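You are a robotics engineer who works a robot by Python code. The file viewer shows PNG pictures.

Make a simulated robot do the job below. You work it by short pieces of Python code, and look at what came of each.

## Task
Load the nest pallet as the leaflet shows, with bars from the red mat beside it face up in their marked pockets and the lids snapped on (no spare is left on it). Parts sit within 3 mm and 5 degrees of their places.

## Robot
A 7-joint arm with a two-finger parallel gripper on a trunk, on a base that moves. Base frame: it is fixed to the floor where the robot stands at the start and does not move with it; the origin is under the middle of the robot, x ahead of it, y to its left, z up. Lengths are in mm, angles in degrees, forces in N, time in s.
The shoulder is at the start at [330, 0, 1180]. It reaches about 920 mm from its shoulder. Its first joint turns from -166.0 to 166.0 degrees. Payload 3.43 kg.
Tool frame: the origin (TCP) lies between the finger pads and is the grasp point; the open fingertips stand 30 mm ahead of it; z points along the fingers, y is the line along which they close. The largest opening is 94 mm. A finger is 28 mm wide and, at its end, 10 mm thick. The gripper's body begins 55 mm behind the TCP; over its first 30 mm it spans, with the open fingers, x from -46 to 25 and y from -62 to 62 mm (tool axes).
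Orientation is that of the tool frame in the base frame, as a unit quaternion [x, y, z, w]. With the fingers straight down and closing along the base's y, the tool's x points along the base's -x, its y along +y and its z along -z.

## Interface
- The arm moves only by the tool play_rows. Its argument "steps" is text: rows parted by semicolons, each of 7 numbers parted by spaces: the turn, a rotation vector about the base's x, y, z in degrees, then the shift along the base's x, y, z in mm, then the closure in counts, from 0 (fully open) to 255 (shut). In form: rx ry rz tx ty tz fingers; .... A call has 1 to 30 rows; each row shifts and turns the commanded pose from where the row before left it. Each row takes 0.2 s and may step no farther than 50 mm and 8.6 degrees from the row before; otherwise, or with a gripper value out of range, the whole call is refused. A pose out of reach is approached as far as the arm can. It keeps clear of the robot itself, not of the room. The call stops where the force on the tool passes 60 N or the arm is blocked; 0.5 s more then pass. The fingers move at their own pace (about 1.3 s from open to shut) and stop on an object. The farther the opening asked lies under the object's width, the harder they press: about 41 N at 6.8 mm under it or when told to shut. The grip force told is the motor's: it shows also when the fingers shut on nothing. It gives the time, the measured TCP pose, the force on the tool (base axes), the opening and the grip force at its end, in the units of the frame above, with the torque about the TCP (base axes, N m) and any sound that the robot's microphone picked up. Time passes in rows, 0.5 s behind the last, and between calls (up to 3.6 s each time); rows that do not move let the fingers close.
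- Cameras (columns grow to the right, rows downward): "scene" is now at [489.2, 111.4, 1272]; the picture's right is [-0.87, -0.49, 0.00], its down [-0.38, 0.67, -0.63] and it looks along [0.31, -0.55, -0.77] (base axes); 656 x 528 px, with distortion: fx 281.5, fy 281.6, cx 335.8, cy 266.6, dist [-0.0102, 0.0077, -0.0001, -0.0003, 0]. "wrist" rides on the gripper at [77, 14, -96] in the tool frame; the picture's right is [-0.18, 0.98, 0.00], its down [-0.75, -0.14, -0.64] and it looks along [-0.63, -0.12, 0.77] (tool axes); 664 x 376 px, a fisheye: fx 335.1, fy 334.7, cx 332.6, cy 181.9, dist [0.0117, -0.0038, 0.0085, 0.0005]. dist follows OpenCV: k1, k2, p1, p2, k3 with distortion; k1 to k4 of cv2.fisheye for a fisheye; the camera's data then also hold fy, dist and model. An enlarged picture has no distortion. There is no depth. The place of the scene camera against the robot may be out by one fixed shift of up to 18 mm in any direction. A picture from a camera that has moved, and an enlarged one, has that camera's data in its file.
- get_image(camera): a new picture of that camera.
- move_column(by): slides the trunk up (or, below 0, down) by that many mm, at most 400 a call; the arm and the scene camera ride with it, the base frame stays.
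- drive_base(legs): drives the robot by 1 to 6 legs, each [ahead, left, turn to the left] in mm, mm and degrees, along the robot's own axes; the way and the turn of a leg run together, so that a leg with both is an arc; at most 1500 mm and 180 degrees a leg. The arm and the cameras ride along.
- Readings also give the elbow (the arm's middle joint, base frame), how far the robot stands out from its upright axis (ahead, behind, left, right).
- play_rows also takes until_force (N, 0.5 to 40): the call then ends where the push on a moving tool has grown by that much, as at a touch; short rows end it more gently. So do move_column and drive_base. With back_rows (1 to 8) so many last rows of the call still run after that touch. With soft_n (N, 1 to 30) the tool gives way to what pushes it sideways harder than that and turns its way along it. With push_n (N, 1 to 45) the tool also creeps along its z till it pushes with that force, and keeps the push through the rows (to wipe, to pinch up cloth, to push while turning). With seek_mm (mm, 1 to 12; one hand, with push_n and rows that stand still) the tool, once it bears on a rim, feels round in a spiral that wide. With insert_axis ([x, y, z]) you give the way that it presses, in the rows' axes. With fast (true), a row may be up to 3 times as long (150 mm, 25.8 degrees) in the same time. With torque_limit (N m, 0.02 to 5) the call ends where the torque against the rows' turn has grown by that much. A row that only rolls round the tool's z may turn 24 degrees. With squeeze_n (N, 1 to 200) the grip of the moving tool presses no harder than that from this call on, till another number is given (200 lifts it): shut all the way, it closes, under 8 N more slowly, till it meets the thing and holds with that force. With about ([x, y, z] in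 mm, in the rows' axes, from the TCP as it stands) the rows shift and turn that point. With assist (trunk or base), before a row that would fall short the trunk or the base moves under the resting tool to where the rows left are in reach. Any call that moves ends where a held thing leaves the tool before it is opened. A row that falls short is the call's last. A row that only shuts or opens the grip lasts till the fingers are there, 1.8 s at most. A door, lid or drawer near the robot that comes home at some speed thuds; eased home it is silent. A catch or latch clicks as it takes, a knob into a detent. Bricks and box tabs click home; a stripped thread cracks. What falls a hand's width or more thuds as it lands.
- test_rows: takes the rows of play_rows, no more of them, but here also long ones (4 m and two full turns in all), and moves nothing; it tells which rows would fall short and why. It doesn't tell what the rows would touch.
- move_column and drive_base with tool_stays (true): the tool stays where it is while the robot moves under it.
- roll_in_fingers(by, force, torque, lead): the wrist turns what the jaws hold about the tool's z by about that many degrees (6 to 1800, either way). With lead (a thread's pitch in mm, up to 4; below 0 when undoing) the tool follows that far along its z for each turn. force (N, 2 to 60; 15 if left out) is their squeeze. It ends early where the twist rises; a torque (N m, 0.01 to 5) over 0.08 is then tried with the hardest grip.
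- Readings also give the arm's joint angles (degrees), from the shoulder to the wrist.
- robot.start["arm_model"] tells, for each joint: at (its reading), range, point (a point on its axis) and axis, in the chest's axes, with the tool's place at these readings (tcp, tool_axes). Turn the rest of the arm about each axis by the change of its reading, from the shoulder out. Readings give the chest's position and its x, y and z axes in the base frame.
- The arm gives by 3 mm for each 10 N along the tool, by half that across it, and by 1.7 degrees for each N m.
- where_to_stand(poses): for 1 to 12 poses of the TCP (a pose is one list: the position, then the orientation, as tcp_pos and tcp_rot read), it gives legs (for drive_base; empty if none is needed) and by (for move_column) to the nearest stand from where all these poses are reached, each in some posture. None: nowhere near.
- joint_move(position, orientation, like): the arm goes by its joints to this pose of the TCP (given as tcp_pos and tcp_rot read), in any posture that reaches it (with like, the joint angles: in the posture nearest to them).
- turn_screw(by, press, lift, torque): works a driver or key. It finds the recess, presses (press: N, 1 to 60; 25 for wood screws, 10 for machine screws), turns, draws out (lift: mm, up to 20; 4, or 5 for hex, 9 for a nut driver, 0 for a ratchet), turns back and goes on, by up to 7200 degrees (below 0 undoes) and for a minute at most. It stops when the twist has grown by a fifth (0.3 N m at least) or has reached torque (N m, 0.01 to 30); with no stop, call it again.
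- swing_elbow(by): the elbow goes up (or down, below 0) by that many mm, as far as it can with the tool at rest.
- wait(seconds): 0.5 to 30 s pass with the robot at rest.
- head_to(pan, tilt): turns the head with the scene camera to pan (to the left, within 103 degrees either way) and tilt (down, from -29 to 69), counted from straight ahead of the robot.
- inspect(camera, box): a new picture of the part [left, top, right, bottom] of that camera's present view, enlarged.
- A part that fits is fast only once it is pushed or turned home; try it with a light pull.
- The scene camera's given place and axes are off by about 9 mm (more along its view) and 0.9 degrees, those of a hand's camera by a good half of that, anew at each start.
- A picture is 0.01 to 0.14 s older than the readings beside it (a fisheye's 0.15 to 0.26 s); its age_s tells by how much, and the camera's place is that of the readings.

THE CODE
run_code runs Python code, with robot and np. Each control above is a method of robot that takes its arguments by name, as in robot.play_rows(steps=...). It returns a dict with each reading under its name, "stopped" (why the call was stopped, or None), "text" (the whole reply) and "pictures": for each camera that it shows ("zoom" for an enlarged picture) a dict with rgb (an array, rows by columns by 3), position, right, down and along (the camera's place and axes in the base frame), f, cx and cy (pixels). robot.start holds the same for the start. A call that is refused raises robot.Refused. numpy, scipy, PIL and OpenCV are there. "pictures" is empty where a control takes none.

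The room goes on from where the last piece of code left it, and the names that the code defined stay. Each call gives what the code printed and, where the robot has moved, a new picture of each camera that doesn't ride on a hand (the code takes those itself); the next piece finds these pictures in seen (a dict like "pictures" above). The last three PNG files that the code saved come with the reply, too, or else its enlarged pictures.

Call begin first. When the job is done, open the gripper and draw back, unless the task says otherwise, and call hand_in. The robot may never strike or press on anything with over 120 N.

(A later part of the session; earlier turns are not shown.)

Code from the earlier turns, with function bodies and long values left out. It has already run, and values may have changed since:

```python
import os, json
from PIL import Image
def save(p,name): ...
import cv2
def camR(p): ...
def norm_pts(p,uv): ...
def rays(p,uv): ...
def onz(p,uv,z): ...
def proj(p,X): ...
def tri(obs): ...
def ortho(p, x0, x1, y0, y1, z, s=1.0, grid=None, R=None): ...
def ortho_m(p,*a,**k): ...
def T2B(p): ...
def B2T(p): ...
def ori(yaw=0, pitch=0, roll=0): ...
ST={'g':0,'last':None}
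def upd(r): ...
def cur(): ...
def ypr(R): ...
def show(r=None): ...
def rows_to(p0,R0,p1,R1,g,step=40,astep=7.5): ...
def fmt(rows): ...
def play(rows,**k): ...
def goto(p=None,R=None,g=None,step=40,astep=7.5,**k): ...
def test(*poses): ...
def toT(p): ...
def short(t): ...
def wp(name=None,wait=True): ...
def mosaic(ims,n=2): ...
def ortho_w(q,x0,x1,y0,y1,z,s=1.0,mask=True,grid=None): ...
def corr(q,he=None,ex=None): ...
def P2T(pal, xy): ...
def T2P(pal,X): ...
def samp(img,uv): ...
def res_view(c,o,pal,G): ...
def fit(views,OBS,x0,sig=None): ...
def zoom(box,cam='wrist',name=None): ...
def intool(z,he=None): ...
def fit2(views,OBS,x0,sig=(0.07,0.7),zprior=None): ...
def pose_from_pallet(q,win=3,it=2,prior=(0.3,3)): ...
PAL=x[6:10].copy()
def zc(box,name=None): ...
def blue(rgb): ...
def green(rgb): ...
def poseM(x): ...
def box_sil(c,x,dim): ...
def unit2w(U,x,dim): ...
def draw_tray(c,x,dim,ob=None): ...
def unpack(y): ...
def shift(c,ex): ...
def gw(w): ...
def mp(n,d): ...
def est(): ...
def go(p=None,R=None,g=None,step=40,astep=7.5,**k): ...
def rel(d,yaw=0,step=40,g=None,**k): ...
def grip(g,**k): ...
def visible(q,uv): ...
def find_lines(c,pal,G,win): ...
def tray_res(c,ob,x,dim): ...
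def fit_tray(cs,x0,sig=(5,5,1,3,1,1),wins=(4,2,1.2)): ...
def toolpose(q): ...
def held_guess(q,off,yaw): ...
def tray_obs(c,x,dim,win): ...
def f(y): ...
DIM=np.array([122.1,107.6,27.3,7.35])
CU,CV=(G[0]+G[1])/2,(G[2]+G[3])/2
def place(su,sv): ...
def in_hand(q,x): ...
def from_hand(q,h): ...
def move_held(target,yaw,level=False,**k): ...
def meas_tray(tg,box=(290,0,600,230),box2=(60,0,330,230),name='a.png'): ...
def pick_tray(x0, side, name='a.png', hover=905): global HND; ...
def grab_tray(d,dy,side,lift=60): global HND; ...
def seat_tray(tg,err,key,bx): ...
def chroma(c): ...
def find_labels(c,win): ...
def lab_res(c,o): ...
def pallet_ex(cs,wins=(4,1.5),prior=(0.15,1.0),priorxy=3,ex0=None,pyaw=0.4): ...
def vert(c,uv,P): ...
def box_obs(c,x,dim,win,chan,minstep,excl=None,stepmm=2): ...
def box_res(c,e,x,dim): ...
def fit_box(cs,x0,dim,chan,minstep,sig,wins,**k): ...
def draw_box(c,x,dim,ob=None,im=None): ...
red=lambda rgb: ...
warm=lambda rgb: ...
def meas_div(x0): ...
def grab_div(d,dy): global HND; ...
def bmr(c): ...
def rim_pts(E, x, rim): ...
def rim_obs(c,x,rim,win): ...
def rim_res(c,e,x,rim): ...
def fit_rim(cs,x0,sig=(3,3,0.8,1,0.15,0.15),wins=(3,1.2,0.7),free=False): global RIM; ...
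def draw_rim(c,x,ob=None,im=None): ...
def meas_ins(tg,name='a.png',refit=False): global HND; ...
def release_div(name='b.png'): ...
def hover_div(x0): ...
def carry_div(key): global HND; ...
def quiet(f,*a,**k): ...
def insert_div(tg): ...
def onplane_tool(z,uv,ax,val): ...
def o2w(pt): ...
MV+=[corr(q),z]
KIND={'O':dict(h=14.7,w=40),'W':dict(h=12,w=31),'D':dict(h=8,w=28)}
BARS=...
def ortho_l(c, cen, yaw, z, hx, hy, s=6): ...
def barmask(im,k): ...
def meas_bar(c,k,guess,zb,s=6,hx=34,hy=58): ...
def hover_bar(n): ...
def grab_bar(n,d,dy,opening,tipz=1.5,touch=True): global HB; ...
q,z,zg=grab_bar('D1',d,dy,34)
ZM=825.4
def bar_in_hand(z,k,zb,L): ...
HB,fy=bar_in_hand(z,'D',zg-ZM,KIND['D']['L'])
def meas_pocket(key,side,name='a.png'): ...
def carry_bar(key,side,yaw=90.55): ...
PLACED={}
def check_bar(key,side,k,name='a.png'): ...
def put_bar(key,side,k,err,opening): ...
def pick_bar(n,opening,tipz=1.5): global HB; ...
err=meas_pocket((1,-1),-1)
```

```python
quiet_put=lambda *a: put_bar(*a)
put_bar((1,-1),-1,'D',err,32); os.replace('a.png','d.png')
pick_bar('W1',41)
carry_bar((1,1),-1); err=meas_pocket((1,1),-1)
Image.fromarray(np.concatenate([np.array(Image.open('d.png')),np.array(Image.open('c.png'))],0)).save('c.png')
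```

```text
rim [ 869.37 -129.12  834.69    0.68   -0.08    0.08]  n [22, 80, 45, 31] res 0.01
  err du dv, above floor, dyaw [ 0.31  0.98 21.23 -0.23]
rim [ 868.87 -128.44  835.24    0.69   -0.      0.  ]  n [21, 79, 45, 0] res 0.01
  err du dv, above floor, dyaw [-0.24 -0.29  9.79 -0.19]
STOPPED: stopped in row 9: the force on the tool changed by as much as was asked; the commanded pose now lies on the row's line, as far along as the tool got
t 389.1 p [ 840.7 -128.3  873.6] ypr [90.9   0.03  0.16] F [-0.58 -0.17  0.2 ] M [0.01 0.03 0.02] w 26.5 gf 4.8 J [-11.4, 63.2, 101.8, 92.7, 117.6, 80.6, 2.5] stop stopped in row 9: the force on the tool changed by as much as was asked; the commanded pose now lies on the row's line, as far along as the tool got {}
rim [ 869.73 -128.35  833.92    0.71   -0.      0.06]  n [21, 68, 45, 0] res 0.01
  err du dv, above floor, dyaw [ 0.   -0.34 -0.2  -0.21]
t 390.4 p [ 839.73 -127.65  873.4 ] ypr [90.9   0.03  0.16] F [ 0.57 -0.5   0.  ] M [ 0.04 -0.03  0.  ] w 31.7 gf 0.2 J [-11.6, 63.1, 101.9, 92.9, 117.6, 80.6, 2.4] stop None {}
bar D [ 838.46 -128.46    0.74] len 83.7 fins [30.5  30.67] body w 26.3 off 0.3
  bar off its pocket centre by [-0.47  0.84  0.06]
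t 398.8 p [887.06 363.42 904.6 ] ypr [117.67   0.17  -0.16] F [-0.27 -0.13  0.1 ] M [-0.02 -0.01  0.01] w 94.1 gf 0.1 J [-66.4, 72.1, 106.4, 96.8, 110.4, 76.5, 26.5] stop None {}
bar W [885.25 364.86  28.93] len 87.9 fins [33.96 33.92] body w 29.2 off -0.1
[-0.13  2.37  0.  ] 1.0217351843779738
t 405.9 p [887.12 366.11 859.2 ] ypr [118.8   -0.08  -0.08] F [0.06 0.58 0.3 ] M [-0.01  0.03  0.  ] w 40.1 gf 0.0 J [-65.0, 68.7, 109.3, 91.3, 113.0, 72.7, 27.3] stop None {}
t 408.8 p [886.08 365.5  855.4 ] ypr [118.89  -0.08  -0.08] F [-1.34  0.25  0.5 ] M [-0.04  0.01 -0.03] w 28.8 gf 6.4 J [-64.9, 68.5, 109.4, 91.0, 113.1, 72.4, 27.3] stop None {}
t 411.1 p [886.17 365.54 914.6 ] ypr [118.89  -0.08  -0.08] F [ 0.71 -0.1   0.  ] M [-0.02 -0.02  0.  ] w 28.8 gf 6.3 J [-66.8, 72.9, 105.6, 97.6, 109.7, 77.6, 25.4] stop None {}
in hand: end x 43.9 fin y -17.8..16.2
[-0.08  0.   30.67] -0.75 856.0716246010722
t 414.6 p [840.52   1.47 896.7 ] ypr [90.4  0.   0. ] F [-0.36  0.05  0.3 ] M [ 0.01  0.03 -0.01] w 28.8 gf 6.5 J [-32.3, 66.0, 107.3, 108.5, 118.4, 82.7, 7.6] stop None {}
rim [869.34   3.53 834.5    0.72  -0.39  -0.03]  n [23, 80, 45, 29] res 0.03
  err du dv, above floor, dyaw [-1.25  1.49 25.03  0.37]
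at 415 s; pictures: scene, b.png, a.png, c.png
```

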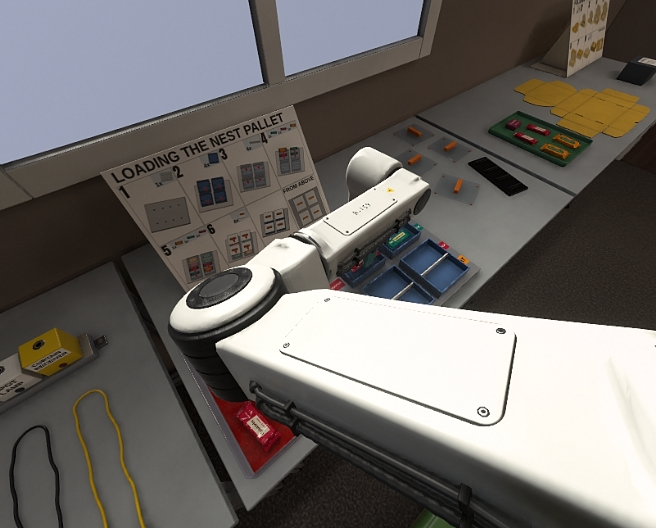

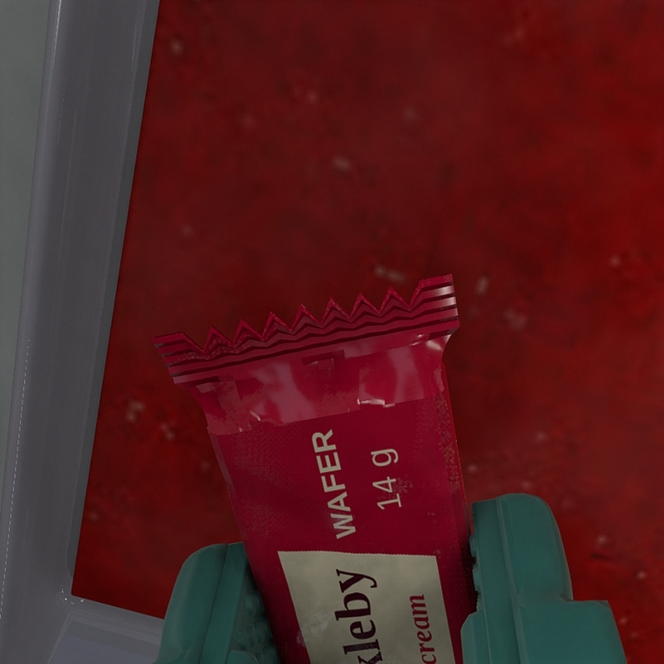

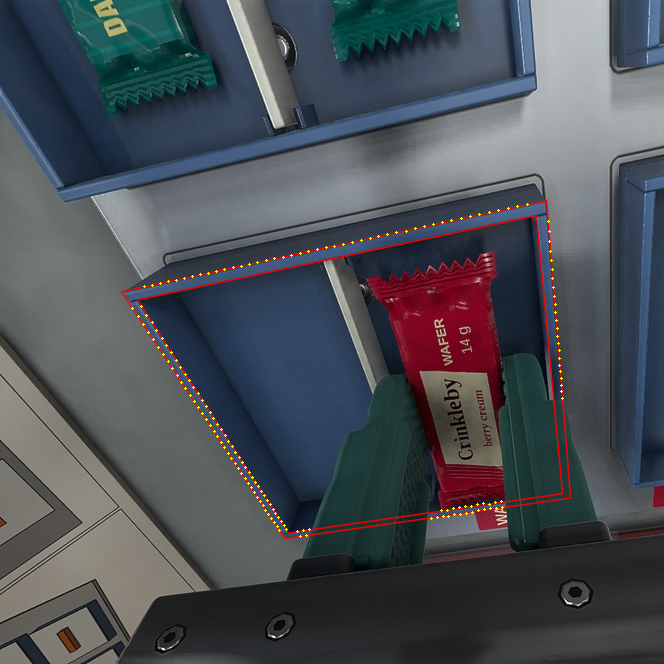

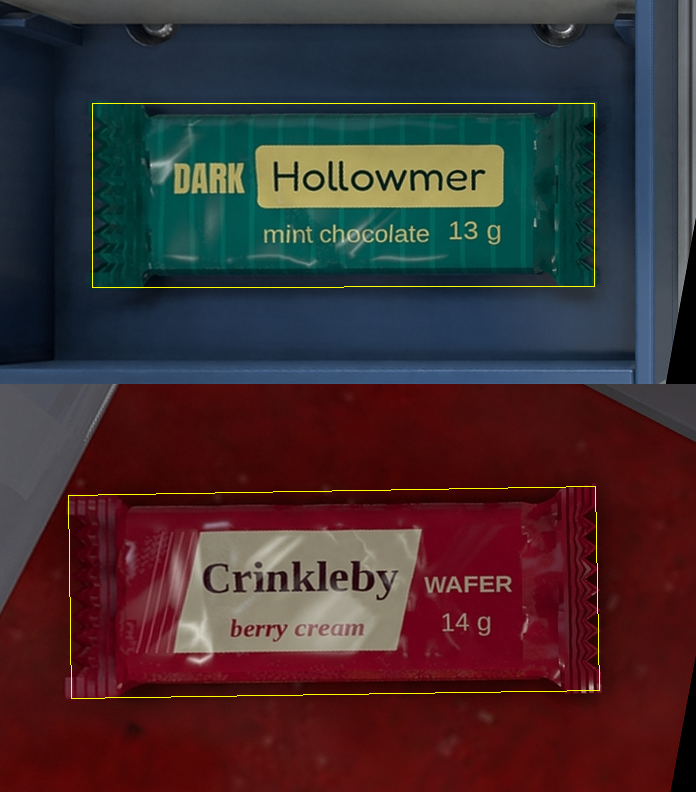

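```python
put_bar((1,1),-1,'W',err,33); os.replace('a.png','d.png')
pick_bar('O2',50,tipz=4.5)
carry_bar((1,1),1); err=meas_pocket((1,1),1)
Image.fromarray(np.concatenate([np.array(Image.open('d.png')),np.array(Image.open('c.png'))],0)).save('c.png')
```

```text
rim [869.26   4.69 833.47   0.83  -0.23  -0.03]  n [23, 80, 45, 30] res 0.01
  err du dv, above floor, dyaw [-0.15 -0.11 23.14  0.4 ]
rim [868.14   4.98 835.02   0.81  -0.     0.04]  n [19, 75, 45, 0] res 0.02
  err du dv, above floor, dyaw [-0.18  0.13 10.17  0.41]
STOPPED: stopped in row 7: the force on the tool changed by as much as was asked; the commanded pose now lies on the row's line, as far along as the tool got
t 420.0 p [839.32   1.9  876.4 ] ypr [90.4  0.   0. ] F [-0.13  0.05 -1.4 ] M [-0.01 -0.06  0.02] w 28.8 gf 6.2 J [-32.3, 64.6, 109.2, 106.5, 120.1, 80.7, 8.2] stop stopped in row 7: the force on the tool changed by as much as was asked; the commanded pose now lies on the row's line, as far along as the tool got {}
rim [867.66   3.6  835.     0.82   0.     0.  ]  n [18, 68, 45, 0] res 0.01
  err du dv, above floor, dyaw [-0.1   0.19  4.43  0.39]
Traceback (most recent call last):
  File "code76", line 2, in <module>
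    put_bar((1,1),-1,'W',err,33); os.replace('a.png','d.png')
    ~~~~~~~^^^^^^^^^^^^^^^^^^^^^
  File "code73", line 12, in put_bar
    assert err[2]<2
           ^^^^^^^^
AssertionError
at 421 s; pictures: scene, a.png
```

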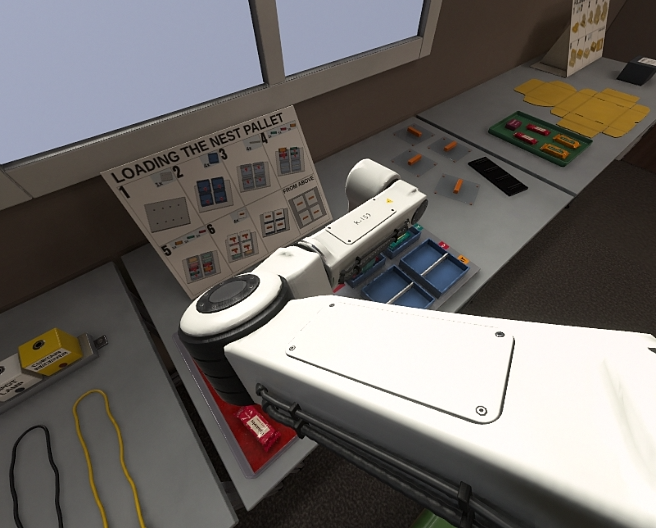

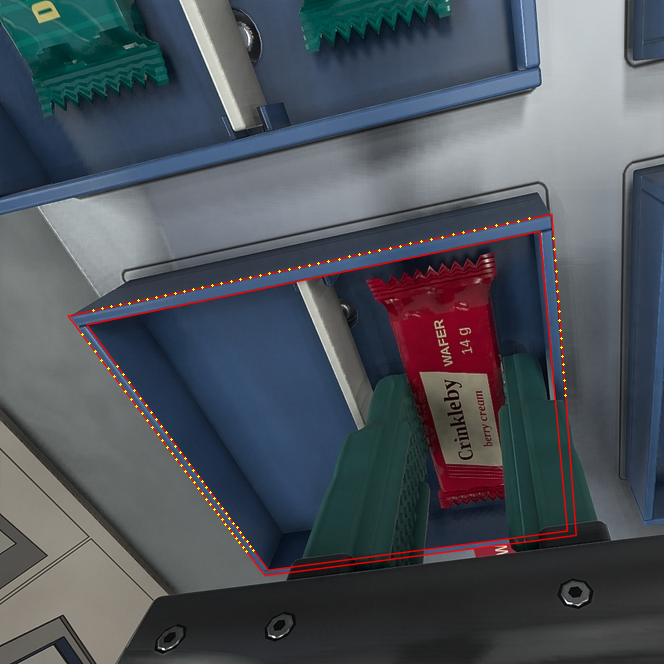

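```python
r=upd(robot.wait(seconds=1.5)); print(r['mean force'])
r=rel([0,0,-8],step=0.8,until_force=3); show(); err=meas_pocket((1,1),-1)
r=upd(robot.wait(seconds=1.5)); print(r['mean force'],B2T(r['wrist_torque']))
```

```text
[-0.12, -0.15, -0.18]
STOPPED: stopped in row 3: the force on the tool changed by as much as was asked; the commanded pose now lies on the row's line, as far along as the tool got
t 423.2 p [839.05   3.87 875.7 ] ypr [90.4  0.   0. ] F [-0.29 -1.02  1.5 ] M [-0.02  0.01 -0.02] w 28.8 gf 6.4 J [-32.4, 64.6, 109.3, 106.6, 120.2, 80.7, 8.2] stop stopped in row 3: the force on the tool changed by as much as was asked; the commanded pose now lies on the row's line, as far along as the tool got {}
rim [870.29   3.69 834.26   0.71  -0.     0.02]  n [18, 67, 45, 0] res 0.01
  err du dv, above floor, dyaw [ 0.16 -0.41  3.81  0.39]
[-0.2, -0.38, 0.94] [-0.   -0.01 -0.01]
at 425 s; pictures: scene, a.png
```

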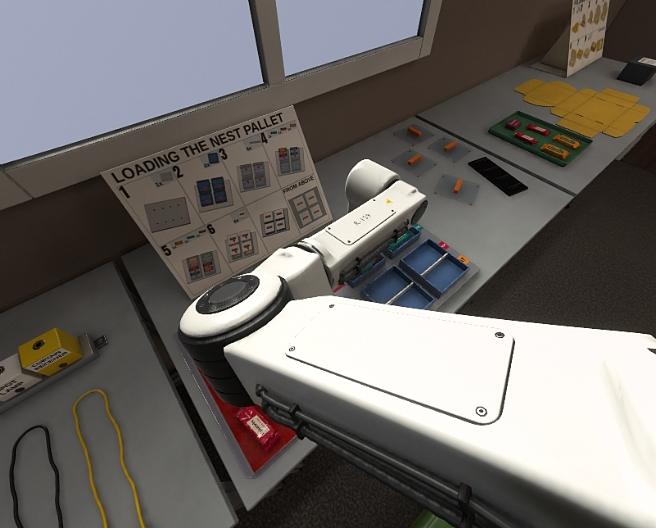

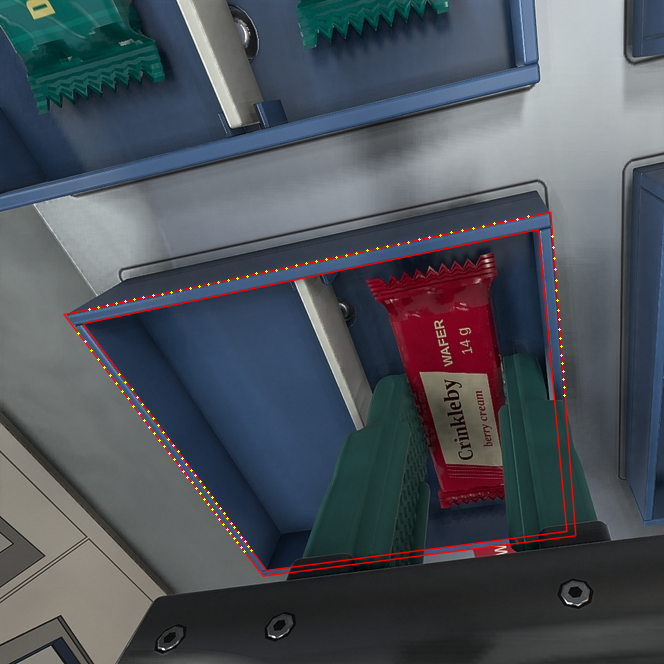

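```python
za=zc((240,20,420,220),'a.png'); zb_=zc((300,170,400,250),'b.png')
c=intool(za); print(c['position'])
print(B2T(ST['last']['elbow']))
```

```text
[  80.38   17.44 -102.09]
[ 693.51  303.62 1151.6 ]
at 425 s; pictures: a.png, b.png
```

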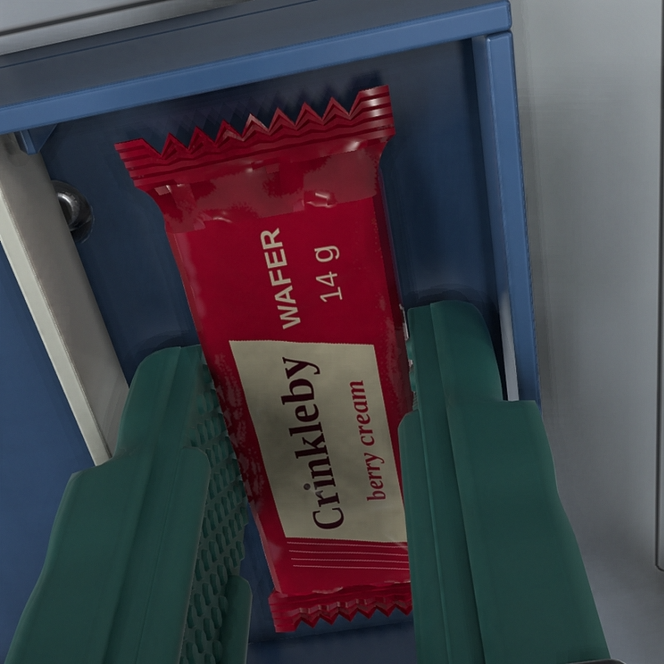

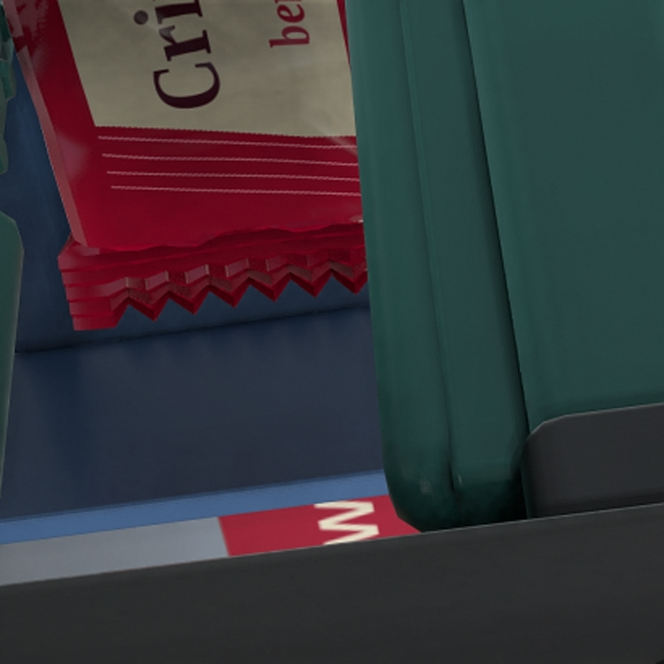

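```python
print('fin corners',onplane_tool(za,[(277,631),(115,144),(388,86)],2,25.2))
print('floor edge',onplane_tool(zb_,[(15,353),(368,308)],0,-51.2))
print('rim inner far',onplane_tool(zb_,[(0,523),(380,472)],0,-51.2))
print('label corners top',onplane_tool(za,[(229,341),(374,346),(278,538)],2,19))
print('near rim inner',onplane_tool(za,[(0,133),(471,38)],0,51.2))
```

```text
fin corners [[-40.67 -16.12  25.2 ]
 [ 44.55 -17.15  25.2 ]
 [ 45.09  16.85  25.2 ]]
floor edge [[-51.2  -24.55  34.16]
 [-51.2    6.9   33.87]]
rim inner far [[-51.2  -24.44  14.69]
 [-51.2    6.8   15.06]]
label corners top [[ 19.    -8.81  19.  ]
 [ 14.74  10.03  19.  ]
 [-15.23  -9.88  19.  ]]
near rim inner [[ 51.2  -26.27  13.95]
 [ 51.2   26.25  14.45]]
at 425 s; pictures: none, as the robot has not moved
```

```python
grip(gw(33)); show(); rel([0,0,30],step=6); grip(0); rel([0,0,12],step=12); check_bar((1,1),-1,'W','d.png')
pick_bar('O2',50,tipz=4.5)
carry_bar((1,1),1); err=meas_pocket((1,1),1)
Image.fromarray(np.concatenate([np.array(Image.open('d.png')),np.array(Image.open('c.png'))],0)).save('c.png')
```

```text
t 425.9 p [839.27   4.09 875.2 ] ypr [90.4  0.   0. ] F [-1.09 -0.74  0.  ] M [-0.03 -0.01 -0.02] w 33.7 gf 0.0 J [-32.4, 64.6, 109.3, 106.5, 120.2, 80.6, 8.2] stop None {}
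bar W [839.32   3.94   0.66] len 88.1 fins [34.17 33.99] body w 29.0 off 0.1
  bar off its pocket centre by [ 0.2   0.75 -0.18]
t 432.9 p [746.96 299.22 904.6 ] ypr [53.89 -0.03  0.11] F [-0.12  0.49 -0.1 ] M [-0.02  0.02  0.  ] w 93.7 gf 0.0 J [-76.4, 81.6, 125.8, 127.2, 120.2, 68.3, 66.4] stop None {}
bar O [748.69 302.71 -37.29] len 88.5 fins [45.86 45.48] body w 41.2 off 0.1
[2.   3.31 0.  ] -1.1097500767226052
t 438.5 p [749.16 301.82 861.8 ] ypr [53.06  0.08  0.14] F [-0.89  0.02  0.2 ] M [ 0.    0.01 -0.01] w 51.1 gf 0.0 J [-75.1, 77.9, 129.6, 121.4, 123.5, 65.2, 68.5] stop None {}
t 441.7 p [748.36 302.1  859.2 ] ypr [53.06  0.08  0.14] F [-0.31 -0.04  1.7 ] M [ 0.   -0.01  0.02] w 39.2 gf 15.7 J [-75.1, 77.7, 129.9, 121.1, 123.8, 64.9, 68.5] stop None {}
t 444.2 p [748.9  302.36 915.5 ] ypr [53.06  0.08  0.14] F [-0.12  0.49 -0.5 ] M [-0.03 -0.01 -0.01] w 39.4 gf 5.0 J [-76.4, 83.6, 124.5, 127.9, 117.7, 68.1, 67.8] stop None {}
in hand: end x 44.2 fin y -24.0..22.1
[-0.02  0.   34.03] -0.9375 859.4253989373742
t 447.4 p [899.15   2.96 900.8 ] ypr [90.9   0.03  0.16] F [-0.32 -0.49 -0.9 ] M [ 0.   -0.01 -0.01] w 39.4 gf 5.4 J [-27.6, 67.3, 102.8, 96.4, 114.1, 80.9, 15.6] stop None {}
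rim [869.84   4.48 833.11   0.87  -0.    -0.03]  n [80, 33, 45, 29] res 0.06
  err du dv, above floor, dyaw [ 0.67  1.18 24.04  0.05]
at 448 s; pictures: scene, b.png, a.png, c.png
```

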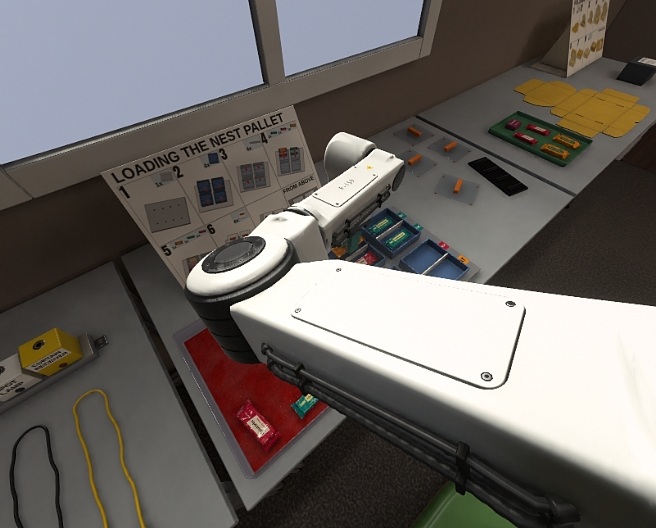

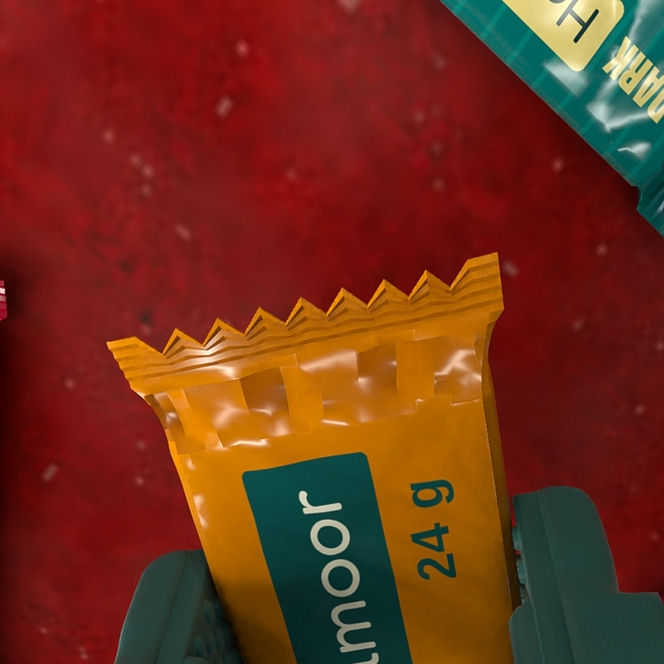

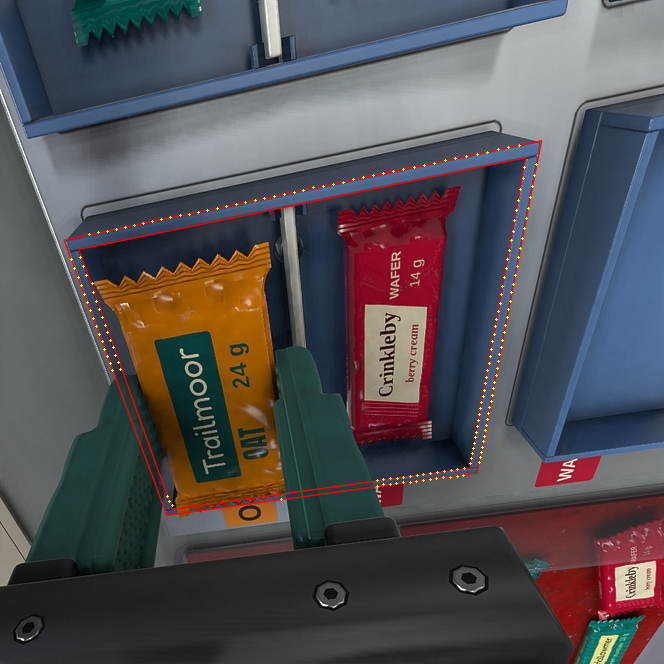

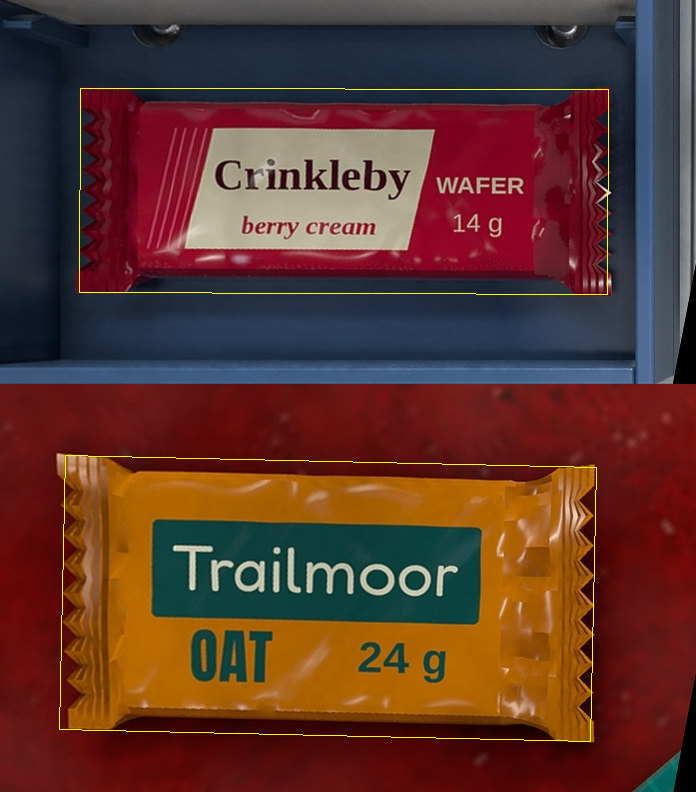

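```python
def put_oat(key,side,err):
    r=rel([err[0],err[1],-2],err[3],step=2,until_force=3); err=meas_pocket(key,side)
    r=rel([err[0]*.7,err[1]*.7,-err[2]+8],step=1.2,until_force=3); show(); err=meas_pocket(key,side)
    # tips 0.8 mm over the rim
    tip=err[2]+HB[2]-30; print('tips above floor',tip)
    rel([err[0]*.7,err[1]*.7,max(0.6,20.3-tip)]); err=meas_pocket(key,side); r=upd(robot.wait(seconds=1)); print(r['mean force'])
    return err
err=put_oat((1,1),1,err)
```

```text
rim [870.77   4.49 835.21   0.79  -0.01  -0.03]  n [80, 33, 45, 35] res 0.04
  err du dv, above floor, dyaw [ 0.42 -0.23 21.36  0.1 ]
STOPPED: stopped in row 9: the force on the tool changed by as much as was asked; the commanded pose now lies on the row's line, as far along as the tool got
t 451.5 p [899.75   4.02 891.2 ] ypr [90.75 -0.06  0.1 ] F [-0.21  0.68  1.7 ] M [0.02 0.01 0.01] w 39.4 gf 5.4 J [-27.4, 66.8, 103.4, 95.3, 114.6, 80.0, 16.1] stop stopped in row 9: the force on the tool changed by as much as was asked; the commanded pose now lies on the row's line, as far along as the tool got {}
rim [869.13   3.52 833.9    0.85  -0.15  -0.01]  n [80, 33, 45, 56] res 0.06
  err du dv, above floor, dyaw [-0.19 -0.05 15.71  0.08]
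tips above floor 19.73189022367753
rim [869.64   4.18 833.05   0.94  -0.11  -0.01]  n [80, 34, 45, 57] res 0.05
  err du dv, above floor, dyaw [-0.44 -0.09 16.22  0.1 ]
[0.08, -0.53, -0.17]
at 454 s; pictures: scene, a.png
```

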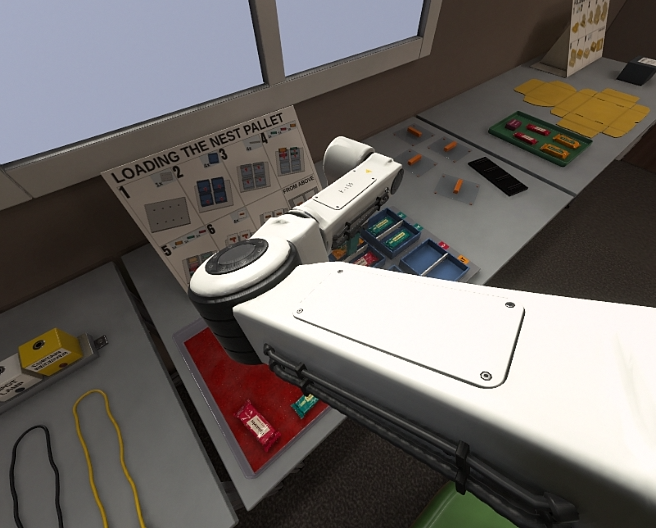

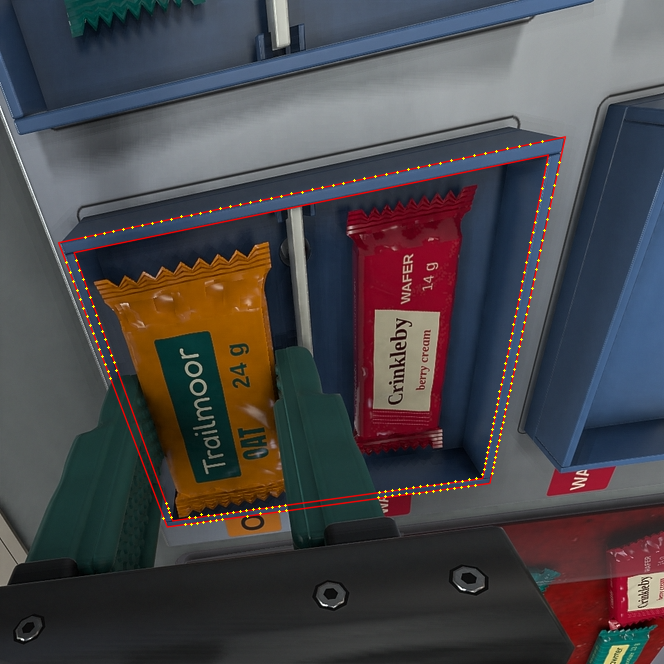

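```python
r=grip(gw(46)); print(r['text'][-200:]); rel([0,0,20],step=6); grip(0); check_bar((1,1),1,'O')
```

```text
8]
stands out: [884.0, 450.0, 317.0, 346.0]
chest position: [427.1, -24.4, 1323.9]
chest axes: [[0.9011, -0.4335, -0.0002], [0.4335, 0.9011, 0.0], [0.0002, -0.0001, 1.0]]
head pan, tilt: [-40.0, 55.1]
bar O [900.94   5.6    0.51] len 88.8 fins [45.33 45.15] body w 40.4 off 0.1
  bar off its pocket centre by [ 0.87  0.71 -0.28]
at 457 s; pictures: scene, a.png
```

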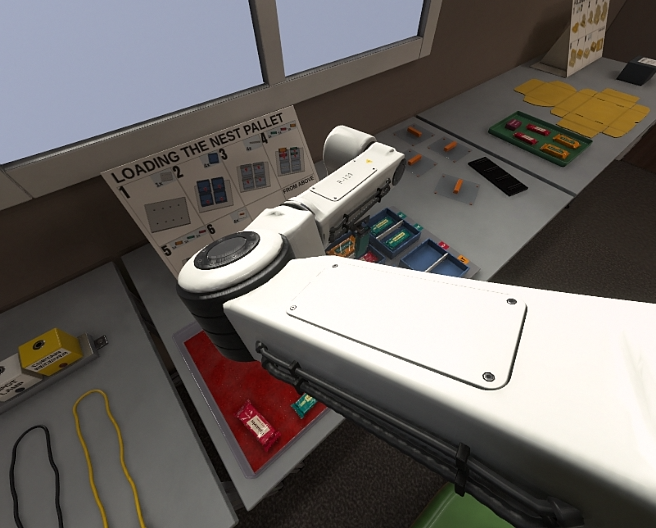

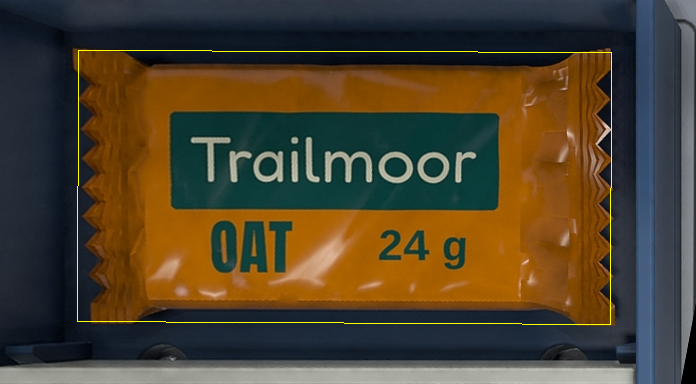

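```python
def put_bar(key,side,k,err,opening):
    mp_=lambda: quiet(meas_pocket,key,side)
    r=rel([err[0],err[1],-2],err[3],step=2,until_force=3); err=mp_()
    r=rel([err[0]*.7,err[1]*.7,10-err[2]],step=3,until_force=3); assert not r['stopped']; err=mp_()
    r=rel([err[0]*.7,err[1]*.7,-err[2]-5],step=1.5,until_force=3); show(); err=mp_(); print(err)
    assert err[2]<5
    grip(gw(opening)); show(); rel([0,0,30],step=6); grip(0); rel([0,0,12],step=12); check_bar(key,side,k,'a.png')
def stack(names,out):
    ims=[np.array(Image.open(n))[...,:3] for n in names]; w=max(i.shape[1] for i in ims)
    Image.fromarray(np.concatenate([np.pad(i,((0,0),(0,w-i.shape[1]),(0,0))) for i in ims],0)).save(out)
    for n in names:
        if n!=out: os.remove(n)
pick_bar('W2',40,tipz=2); os.remove('b.png')
carry_bar((-1,1),1); err=meas_pocket((-1,1),1); put_bar((-1,1),1,'W',err,33); stack(['c.png','a.png'],'a.png')
```

```text
t 460.7 p [815.36 240.26 905.9 ] ypr [28.04  0.    0.  ] F [-0.72 -0.12  0.4 ] M [0.04 0.01 0.01] w 93.3 gf 0.0 J [-62.2, 81.1, 121.3, 118.6, 114.2, 68.0, 87.9] stop None {}
bar W [815.77 244.25 -60.88] len 87.8 fins [34.32 32.8 ] body w 29.2 off 0.5
[1.28 2.7  0.  ] 1.0091003906540266
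t 468.0 p [817.51 245.05 861.1 ] ypr [28.95 -0.13  0.34] F [-0.08  0.63  0.2 ] M [-0.01 -0.06 -0.05] w 40.8 gf 0.1 J [-61.3, 77.2, 124.5, 113.6, 118.0, 65.7, 88.2] stop None {}
t 471.1 p [816.24 244.   857.2 ] ypr [28.95 -0.01  0.34] F [-1.07  0.16  0.1 ] M [-0.01  0.02 -0.03] w 28.5 gf 5.2 J [-61.1, 76.9, 124.7, 113.3, 118.2, 65.4, 88.2] stop None {}
t 473.5 p [815.79 243.79 914.9 ] ypr [28.95 -0.01  0.34] F [ 1.25 -0.07  0.6 ] M [0.   0.01 0.02] w 28.5 gf 5.4 J [-62.4, 82.8, 120.5, 119.6, 112.8, 68.3, 87.2] stop None {}
in hand: end x 44.5 fin y -18.0..16.6
[ 0.58  0.   33.09] -0.6875 858.4904279864845
t 476.7 p [752.45   1.83 898.4 ] ypr [90.49 -0.16  0.03] F [-0.59 -0.39 -1.  ] M [-0.   -0.02 -0.02] w 28.5 gf 6.0 J [-39.5, 59.5, 112.4, 123.6, 127.2, 90.5, -0.9] stop None {}
rim [720.96   1.45 833.93   0.51   0.    -0.01]  n [50, 33, 45, 49] res 0.03
  err du dv, above floor, dyaw [-0.57  0.58 23.39  0.07]
STOPPED: stopped in row 10: the force on the tool changed by as much as was asked; the commanded pose now lies on the row's line, as far along as the tool got
t 482.9 p [750.22   2.32 872.6 ] ypr [90.39 -0.12  0.19] F [-0.41 -0.3   1.3 ] M [ 0.03 -0.02  0.01] w 28.5 gf 5.4 J [-39.8, 57.6, 114.6, 120.9, 129.7, 88.5, 0.4] stop stopped in row 10: the force on the tool changed by as much as was asked; the commanded pose now lies on the row's line, as far along as the tool got {}
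[ 0.3   0.21 -1.06  0.08]
t 483.9 p [750.5    2.45 872.2 ] ypr [90.39 -0.12  0.19] F [ 0.13 -0.05  0.8 ] M [0.01 0.02 0.01] w 33.4 gf 0.1 J [-39.8, 57.6, 114.6, 120.8, 129.7, 88.5, 0.4] stop None {}
bar W [751.46   1.39   0.64] len 88.2 fins [34.66 33.99] body w 27.9 off 0.8
  bar off its pocket centre by [ 0.09 -0.4   0.12]
at 488 s; pictures: scene, a.png
```

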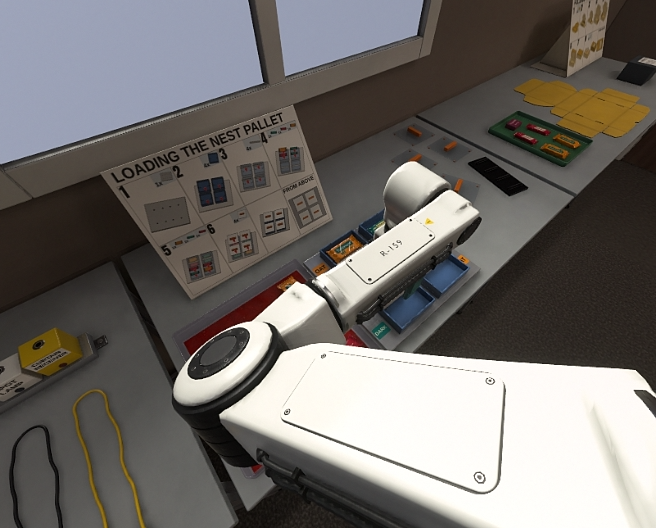

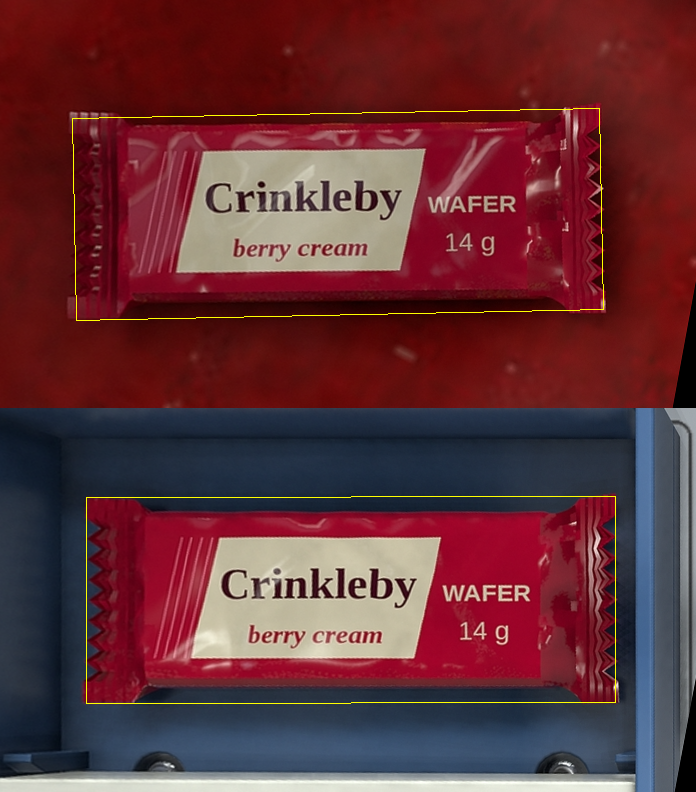

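```python
pick_bar('D3',36,tipz=2); os.remove('b.png')
carry_bar((-1,1),-1); err=meas_pocket((-1,1),-1); put_bar((-1,1),-1,'D',err,32); stack(['c.png','a.png'],'a.png')
```

```text
t 491.3 p [788.58 166.11 905.1 ] ypr [169.87  -0.4   -0.11] F [ 0.58 -0.28 -0.5 ] M [-0.01 -0.03 -0.03] w 94.2 gf 0.0 J [-65.6, 53.4, 107.8, 123.6, 129.5, 97.5, -51.5] stop None {}
bar D [781.67 166.01  77.51] len 84.3 fins [30.49 30.85] body w 26.6 off 0.0
[-4.18  0.45  0.  ] -2.4699213292960565
t 498.0 p [784.59 167.75 860.9 ] ypr [167.59  -0.37  -0.36] F [-0.25  0.77  0.  ] M [-0.   -0.02  0.01] w 35.6 gf 0.1 J [-66.4, 52.1, 113.3, 119.0, 133.6, 91.9, -48.0] stop None {}
t 501.0 p [785.55 166.88 857.3 ] ypr [167.7   -0.26  -0.4 ] F [0.05 0.36 1.  ] M [ 0.   -0.01  0.01] w 26.4 gf 8.0 J [-66.5, 52.0, 113.6, 118.7, 133.8, 91.5, -47.9] stop None {}
t 503.3 p [784.44 167.35 914.6 ] ypr [167.59  -0.29  -0.5 ] F [ 0.67 -0.24  0.  ] M [-0.03  0.01 -0.02] w 26.4 gf 8.7 J [-65.9, 54.5, 107.7, 125.4, 128.6, 98.2, -50.4] stop None {}
in hand: end x 42.8 fin y -15.5..15.0
[ 0.61  0.   32.58] -0.25 857.9757579500555
t 506.9 p [689.78   1.85 897.2 ] ypr [90.9  -0.16  0.03] F [ 1.1  -0.92  0.1 ] M [-0.01 -0.   -0.01] w 26.4 gf 8.3 J [-41.3, 60.3, 120.1, 132.7, 131.1, 90.9, -10.3] stop None {}
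rim [719.65   2.89 834.93   0.51  -0.06   0.02]  n [23, 62, 45, 25] res 0.01
  err du dv, above floor, dyaw [-0.24  0.02 23.54 -0.35]
STOPPED: stopped in row 10: the force on the tool changed by as much as was asked; the commanded pose now lies on the row's line, as far along as the tool got
t 512.8 p [690.45   1.84 871.9 ] ypr [90.33 -0.22  0.13] F [ 0.41  0.3  -0.7 ] M [ 0.03 -0.02 -0.01] w 26.4 gf 8.7 J [-41.2, 59.3, 122.9, 129.5, 133.6, 88.0, -9.0] stop stopped in row 10: the force on the tool changed by as much as was asked; the commanded pose now lies on the row's line, as far along as the tool got {}
[-0.11  0.5  -1.    0.19]
t 514.1 p [689.73   1.27 872.7 ] ypr [90.33 -0.22  0.13] F [-0.76  0.19 -0.1 ] M [-0.01 -0.    0.  ] w 32.3 gf 0.1 J [-41.2, 59.3, 123.1, 129.5, 133.8, 87.9, -9.1] stop None {}
bar D [688.54   0.79   0.43] len 83.7 fins [30.5  30.83] body w 26.0 off 0.5
  bar off its pocket centre by [-0.32 -0.98 -0.13]
at 518 s; pictures: scene, a.png
```

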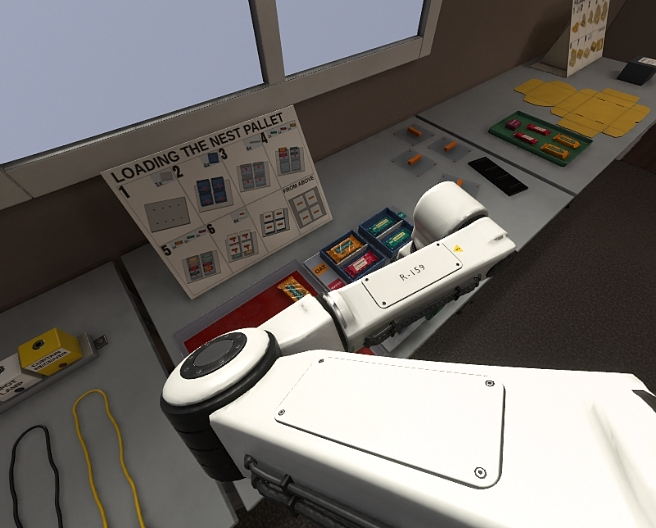

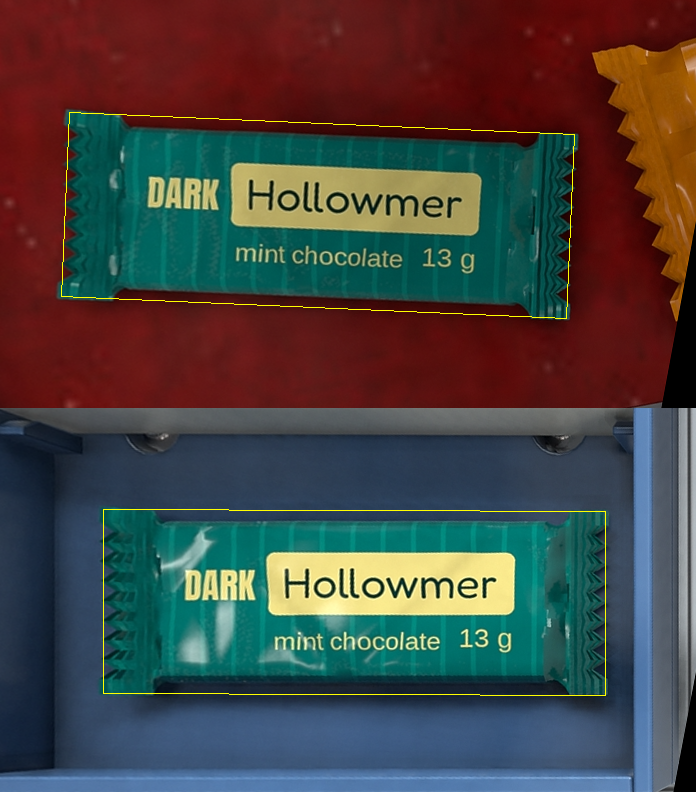

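```python
print(onz(MV[1],proj(MV[1],[[652,200,832]]),825))
pick_bar('W3',37,tipz=2); os.remove('b.png')
carry_bar((-1,-1),1); err=meas_pocket((-1,-1),1); put_bar((-1,-1),1,'W',err,33); stack(['c.png','a.png'],'a.png')
```

```text
[[649.28 198.05 825.  ]]
t 520.8 p [696.96 174.41 904.2 ] ypr [108.34  -0.32   0.02] F [-0.49 -0.12  0.3 ] M [ 0.   -0.03 -0.01] w 94.1 gf 0.0 J [-70.4, 69.6, 127.8, 138.3, 131.7, 83.4, -6.2] stop None {}
bar W [694.19 176.66  18.81] len 88.9 fins [34.49 34.12] body w 29.4 off 0.4
[-2.37  2.51  0.  ] 0.47963146152798686
t 528.2 p [696.43 176.7  859.3 ] ypr [108.59  -0.48   0.19] F [ 0.35 -0.5   0.  ] M [ 0.    0.   -0.02] w 37.0 gf 0.0 J [-70.9, 66.4, 132.5, 132.7, 136.4, 79.8, -4.5] stop None {}
t 532.0 p [696.28 178.18 856.6 ] ypr [108.67  -0.39   0.27] F [ 0.82 -1.27 -0.4 ] M [-0.02 -0.03  0.  ] w 28.5 gf 5.3 J [-70.9, 66.3, 132.7, 132.4, 136.5, 79.5, -4.4] stop None {}
t 534.2 p [694.8  178.26 914.9 ] ypr [108.67  -0.39   0.27] F [-0.53  0.41  0.2 ] M [0.   0.02 0.01] w 28.5 gf 5.6 J [-71.3, 70.4, 126.3, 140.1, 129.9, 84.5, -6.3] stop None {}
in hand: end x 44.5 fin y -18.4..16.6
[ 0.06  0.   32.03] -0.875 857.4260803602239
t 537.4 p [ 753.44 -129.65  897.5 ] ypr [90.9   0.06 -0.1 ] F [0.28 0.58 0.1 ] M [ 0.01 -0.    0.01] w 28.5 gf 5.7 J [-15.8, 59.9, 104.0, 110.7, 123.0, 88.8, -10.3] stop None {}
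rim [ 722.06 -128.34  834.57    0.56   -0.06    0.04]  n [54, 35, 45, 53] res 0.07
  err du dv, above floor, dyaw [ 0.46  0.31 23.98 -0.22]
STOPPED: stopped in row 11: the force on the tool changed by as much as was asked; the commanded pose now lies on the row's line, as far along as the tool got
t 543.8 p [ 752.84 -130.72  871.9 ] ypr [90.49  0.06 -0.1 ] F [-0.85 -0.07  0.9 ] M [ 0.04 -0.01 -0.03] w 28.5 gf 5.1 J [-15.5, 58.6, 106.2, 107.7, 124.9, 86.0, -8.8] stop stopped in row 11: the force on the tool changed by as much as was asked; the commanded pose now lies on the row's line, as far along as the tool got {}
[ 0.14  0.31 -1.57  0.29]
t 545.1 p [ 753.02 -130.63  871.5 ] ypr [90.49  0.06 -0.1 ] F [-1.58 -0.64  0.  ] M [0.   0.01 0.02] w 33.8 gf 0.0 J [-15.5, 58.5, 106.2, 107.6, 124.9, 86.0, -8.7] stop None {}
bar W [ 752.07 -130.01    0.41] len 88.3 fins [34.54 33.84] body w 27.8 off 0.9
  bar off its pocket centre by [ 0.19 -1.33 -0.1 ]
at 549 s; pictures: scene, a.png
```

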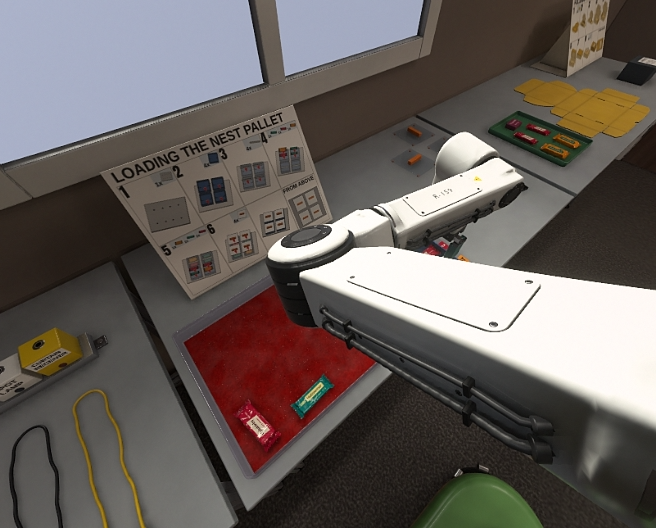

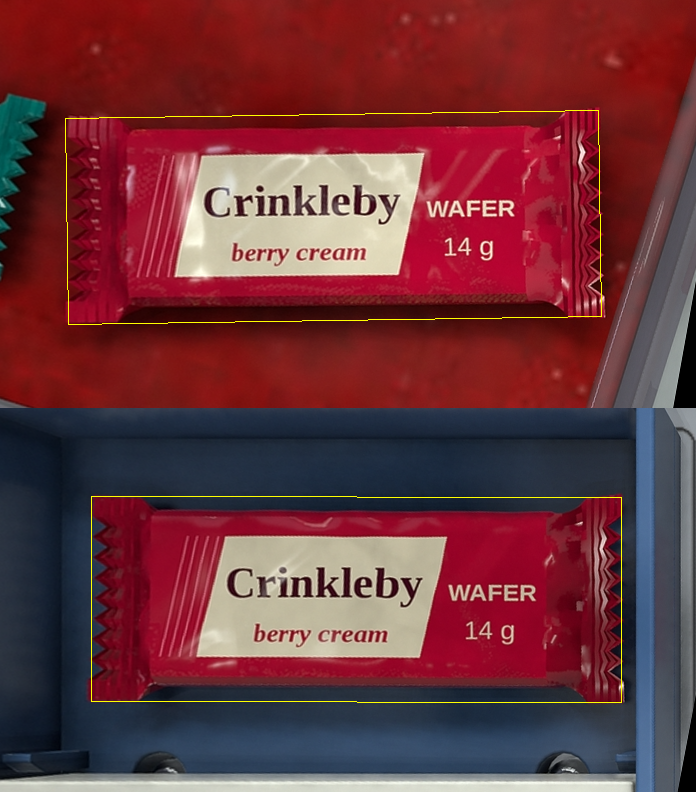

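```python
pick_bar('O1',46,tipz=5)
carry_bar((-1,-1),-1); err=meas_pocket((-1,-1),-1); err=put_oat((-1,-1),-1,err)
```

```text
t 553.1 p [881.83 163.23 905.5 ] ypr [-173.71    0.21   -0.15] F [-0.31  0.19  0.2 ] M [ 0.01  0.03 -0.04] w 94.1 gf 0.1 J [-52.3, 53.6, 94.6, 105.6, 126.5, 95.5, -59.5] stop None {}
bar O [878.44 166.11  96.5 ] len 89.0 fins [45.82 45.68] body w 41.1 off 0.1
[-2.39  1.77  0.  ] 0.298927147267932
t 558.9 p [879.6  165.82 864.  ] ypr [-173.71    0.      0.  ] F [-0.62  0.37  0.4 ] M [ 0.03  0.   -0.01] w 46.2 gf 0.1 J [-52.6, 50.8, 97.2, 101.3, 129.7, 91.6, -57.2] stop None {}
t 562.5 p [880.93 167.22 861.4 ] ypr [-173.83    0.21   -0.15] F [-0.53  0.41  0.2 ] M [-0.01  0.02 -0.02] w 39.7 gf 4.8 J [-52.6, 50.7, 97.5, 101.0, 130.1, 91.3, -57.1] stop None {}
t 564.8 p [879.3  166.68 915.7 ] ypr [-173.83    0.21   -0.15] F [ 0.52 -0.64  0.1 ] M [0.01 0.02 0.01] w 39.7 gf 5.4 J [-52.8, 53.9, 93.9, 107.1, 126.0, 97.0, -59.8] stop None {}
in hand: end x 44.0 fin y -23.6..22.2
[-0.52  0.   35.97] -0.6875 861.3669574989324
t 568.5 p [ 693.18 -130.04  901.8 ] ypr [90.65 -0.19 -0.12] F [-0.22  0.23  0.1 ] M [-0.02 -0.03  0.02] w 39.7 gf 4.5 J [-16.4, 58.2, 107.7, 119.6, 125.9, 92.2, -18.5] stop None {}
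rim [ 721.54 -128.88  834.92    0.67   -0.      0.06]  n [17, 67, 45, 3] res 0.01
  err du dv, above floor, dyaw [-0.53 -0.82 24.05 -0.05]
rim [ 721.23 -128.73  835.66    0.6     0.03    0.15]  n [16, 64, 45, 10] res 0.02
  err du dv, above floor, dyaw [-0.09  0.07 22.89 -0.03]
STOPPED: stopped in row 11: the force on the tool changed by as much as was asked; the commanded pose now lies on the row's line, as far along as the tool got
t 572.9 p [ 691.88 -130.33  890.4 ] ypr [90.65 -0.1  -0.06] F [0.46 0.66 1.2 ] M [0.02 0.07 0.  ] w 39.7 gf 5.1 J [-16.3, 57.6, 108.7, 118.4, 126.8, 91.1, -18.1] stop stopped in row 11: the force on the tool changed by as much as was asked; the commanded pose now lies on the row's line, as far along as the tool got {}
rim [ 722.61 -128.82  835.54    0.65   -0.02    0.03]  n [15, 61, 45, 36] res 0.03
  err du dv, above floor, dyaw [ 0.27  0.03 13.53 -0.04]
tips above floor 19.496443630632847
rim [ 721.8  -128.15  834.75    0.64   -0.      0.11]  n [15, 61, 45, 36] res 0.01
  err du dv, above floor, dyaw [ 0.04  0.08 14.17 -0.05]
[-0.03, -0.11, -0.04]
at 575 s; pictures: scene, c.png, b.png, a.png
```

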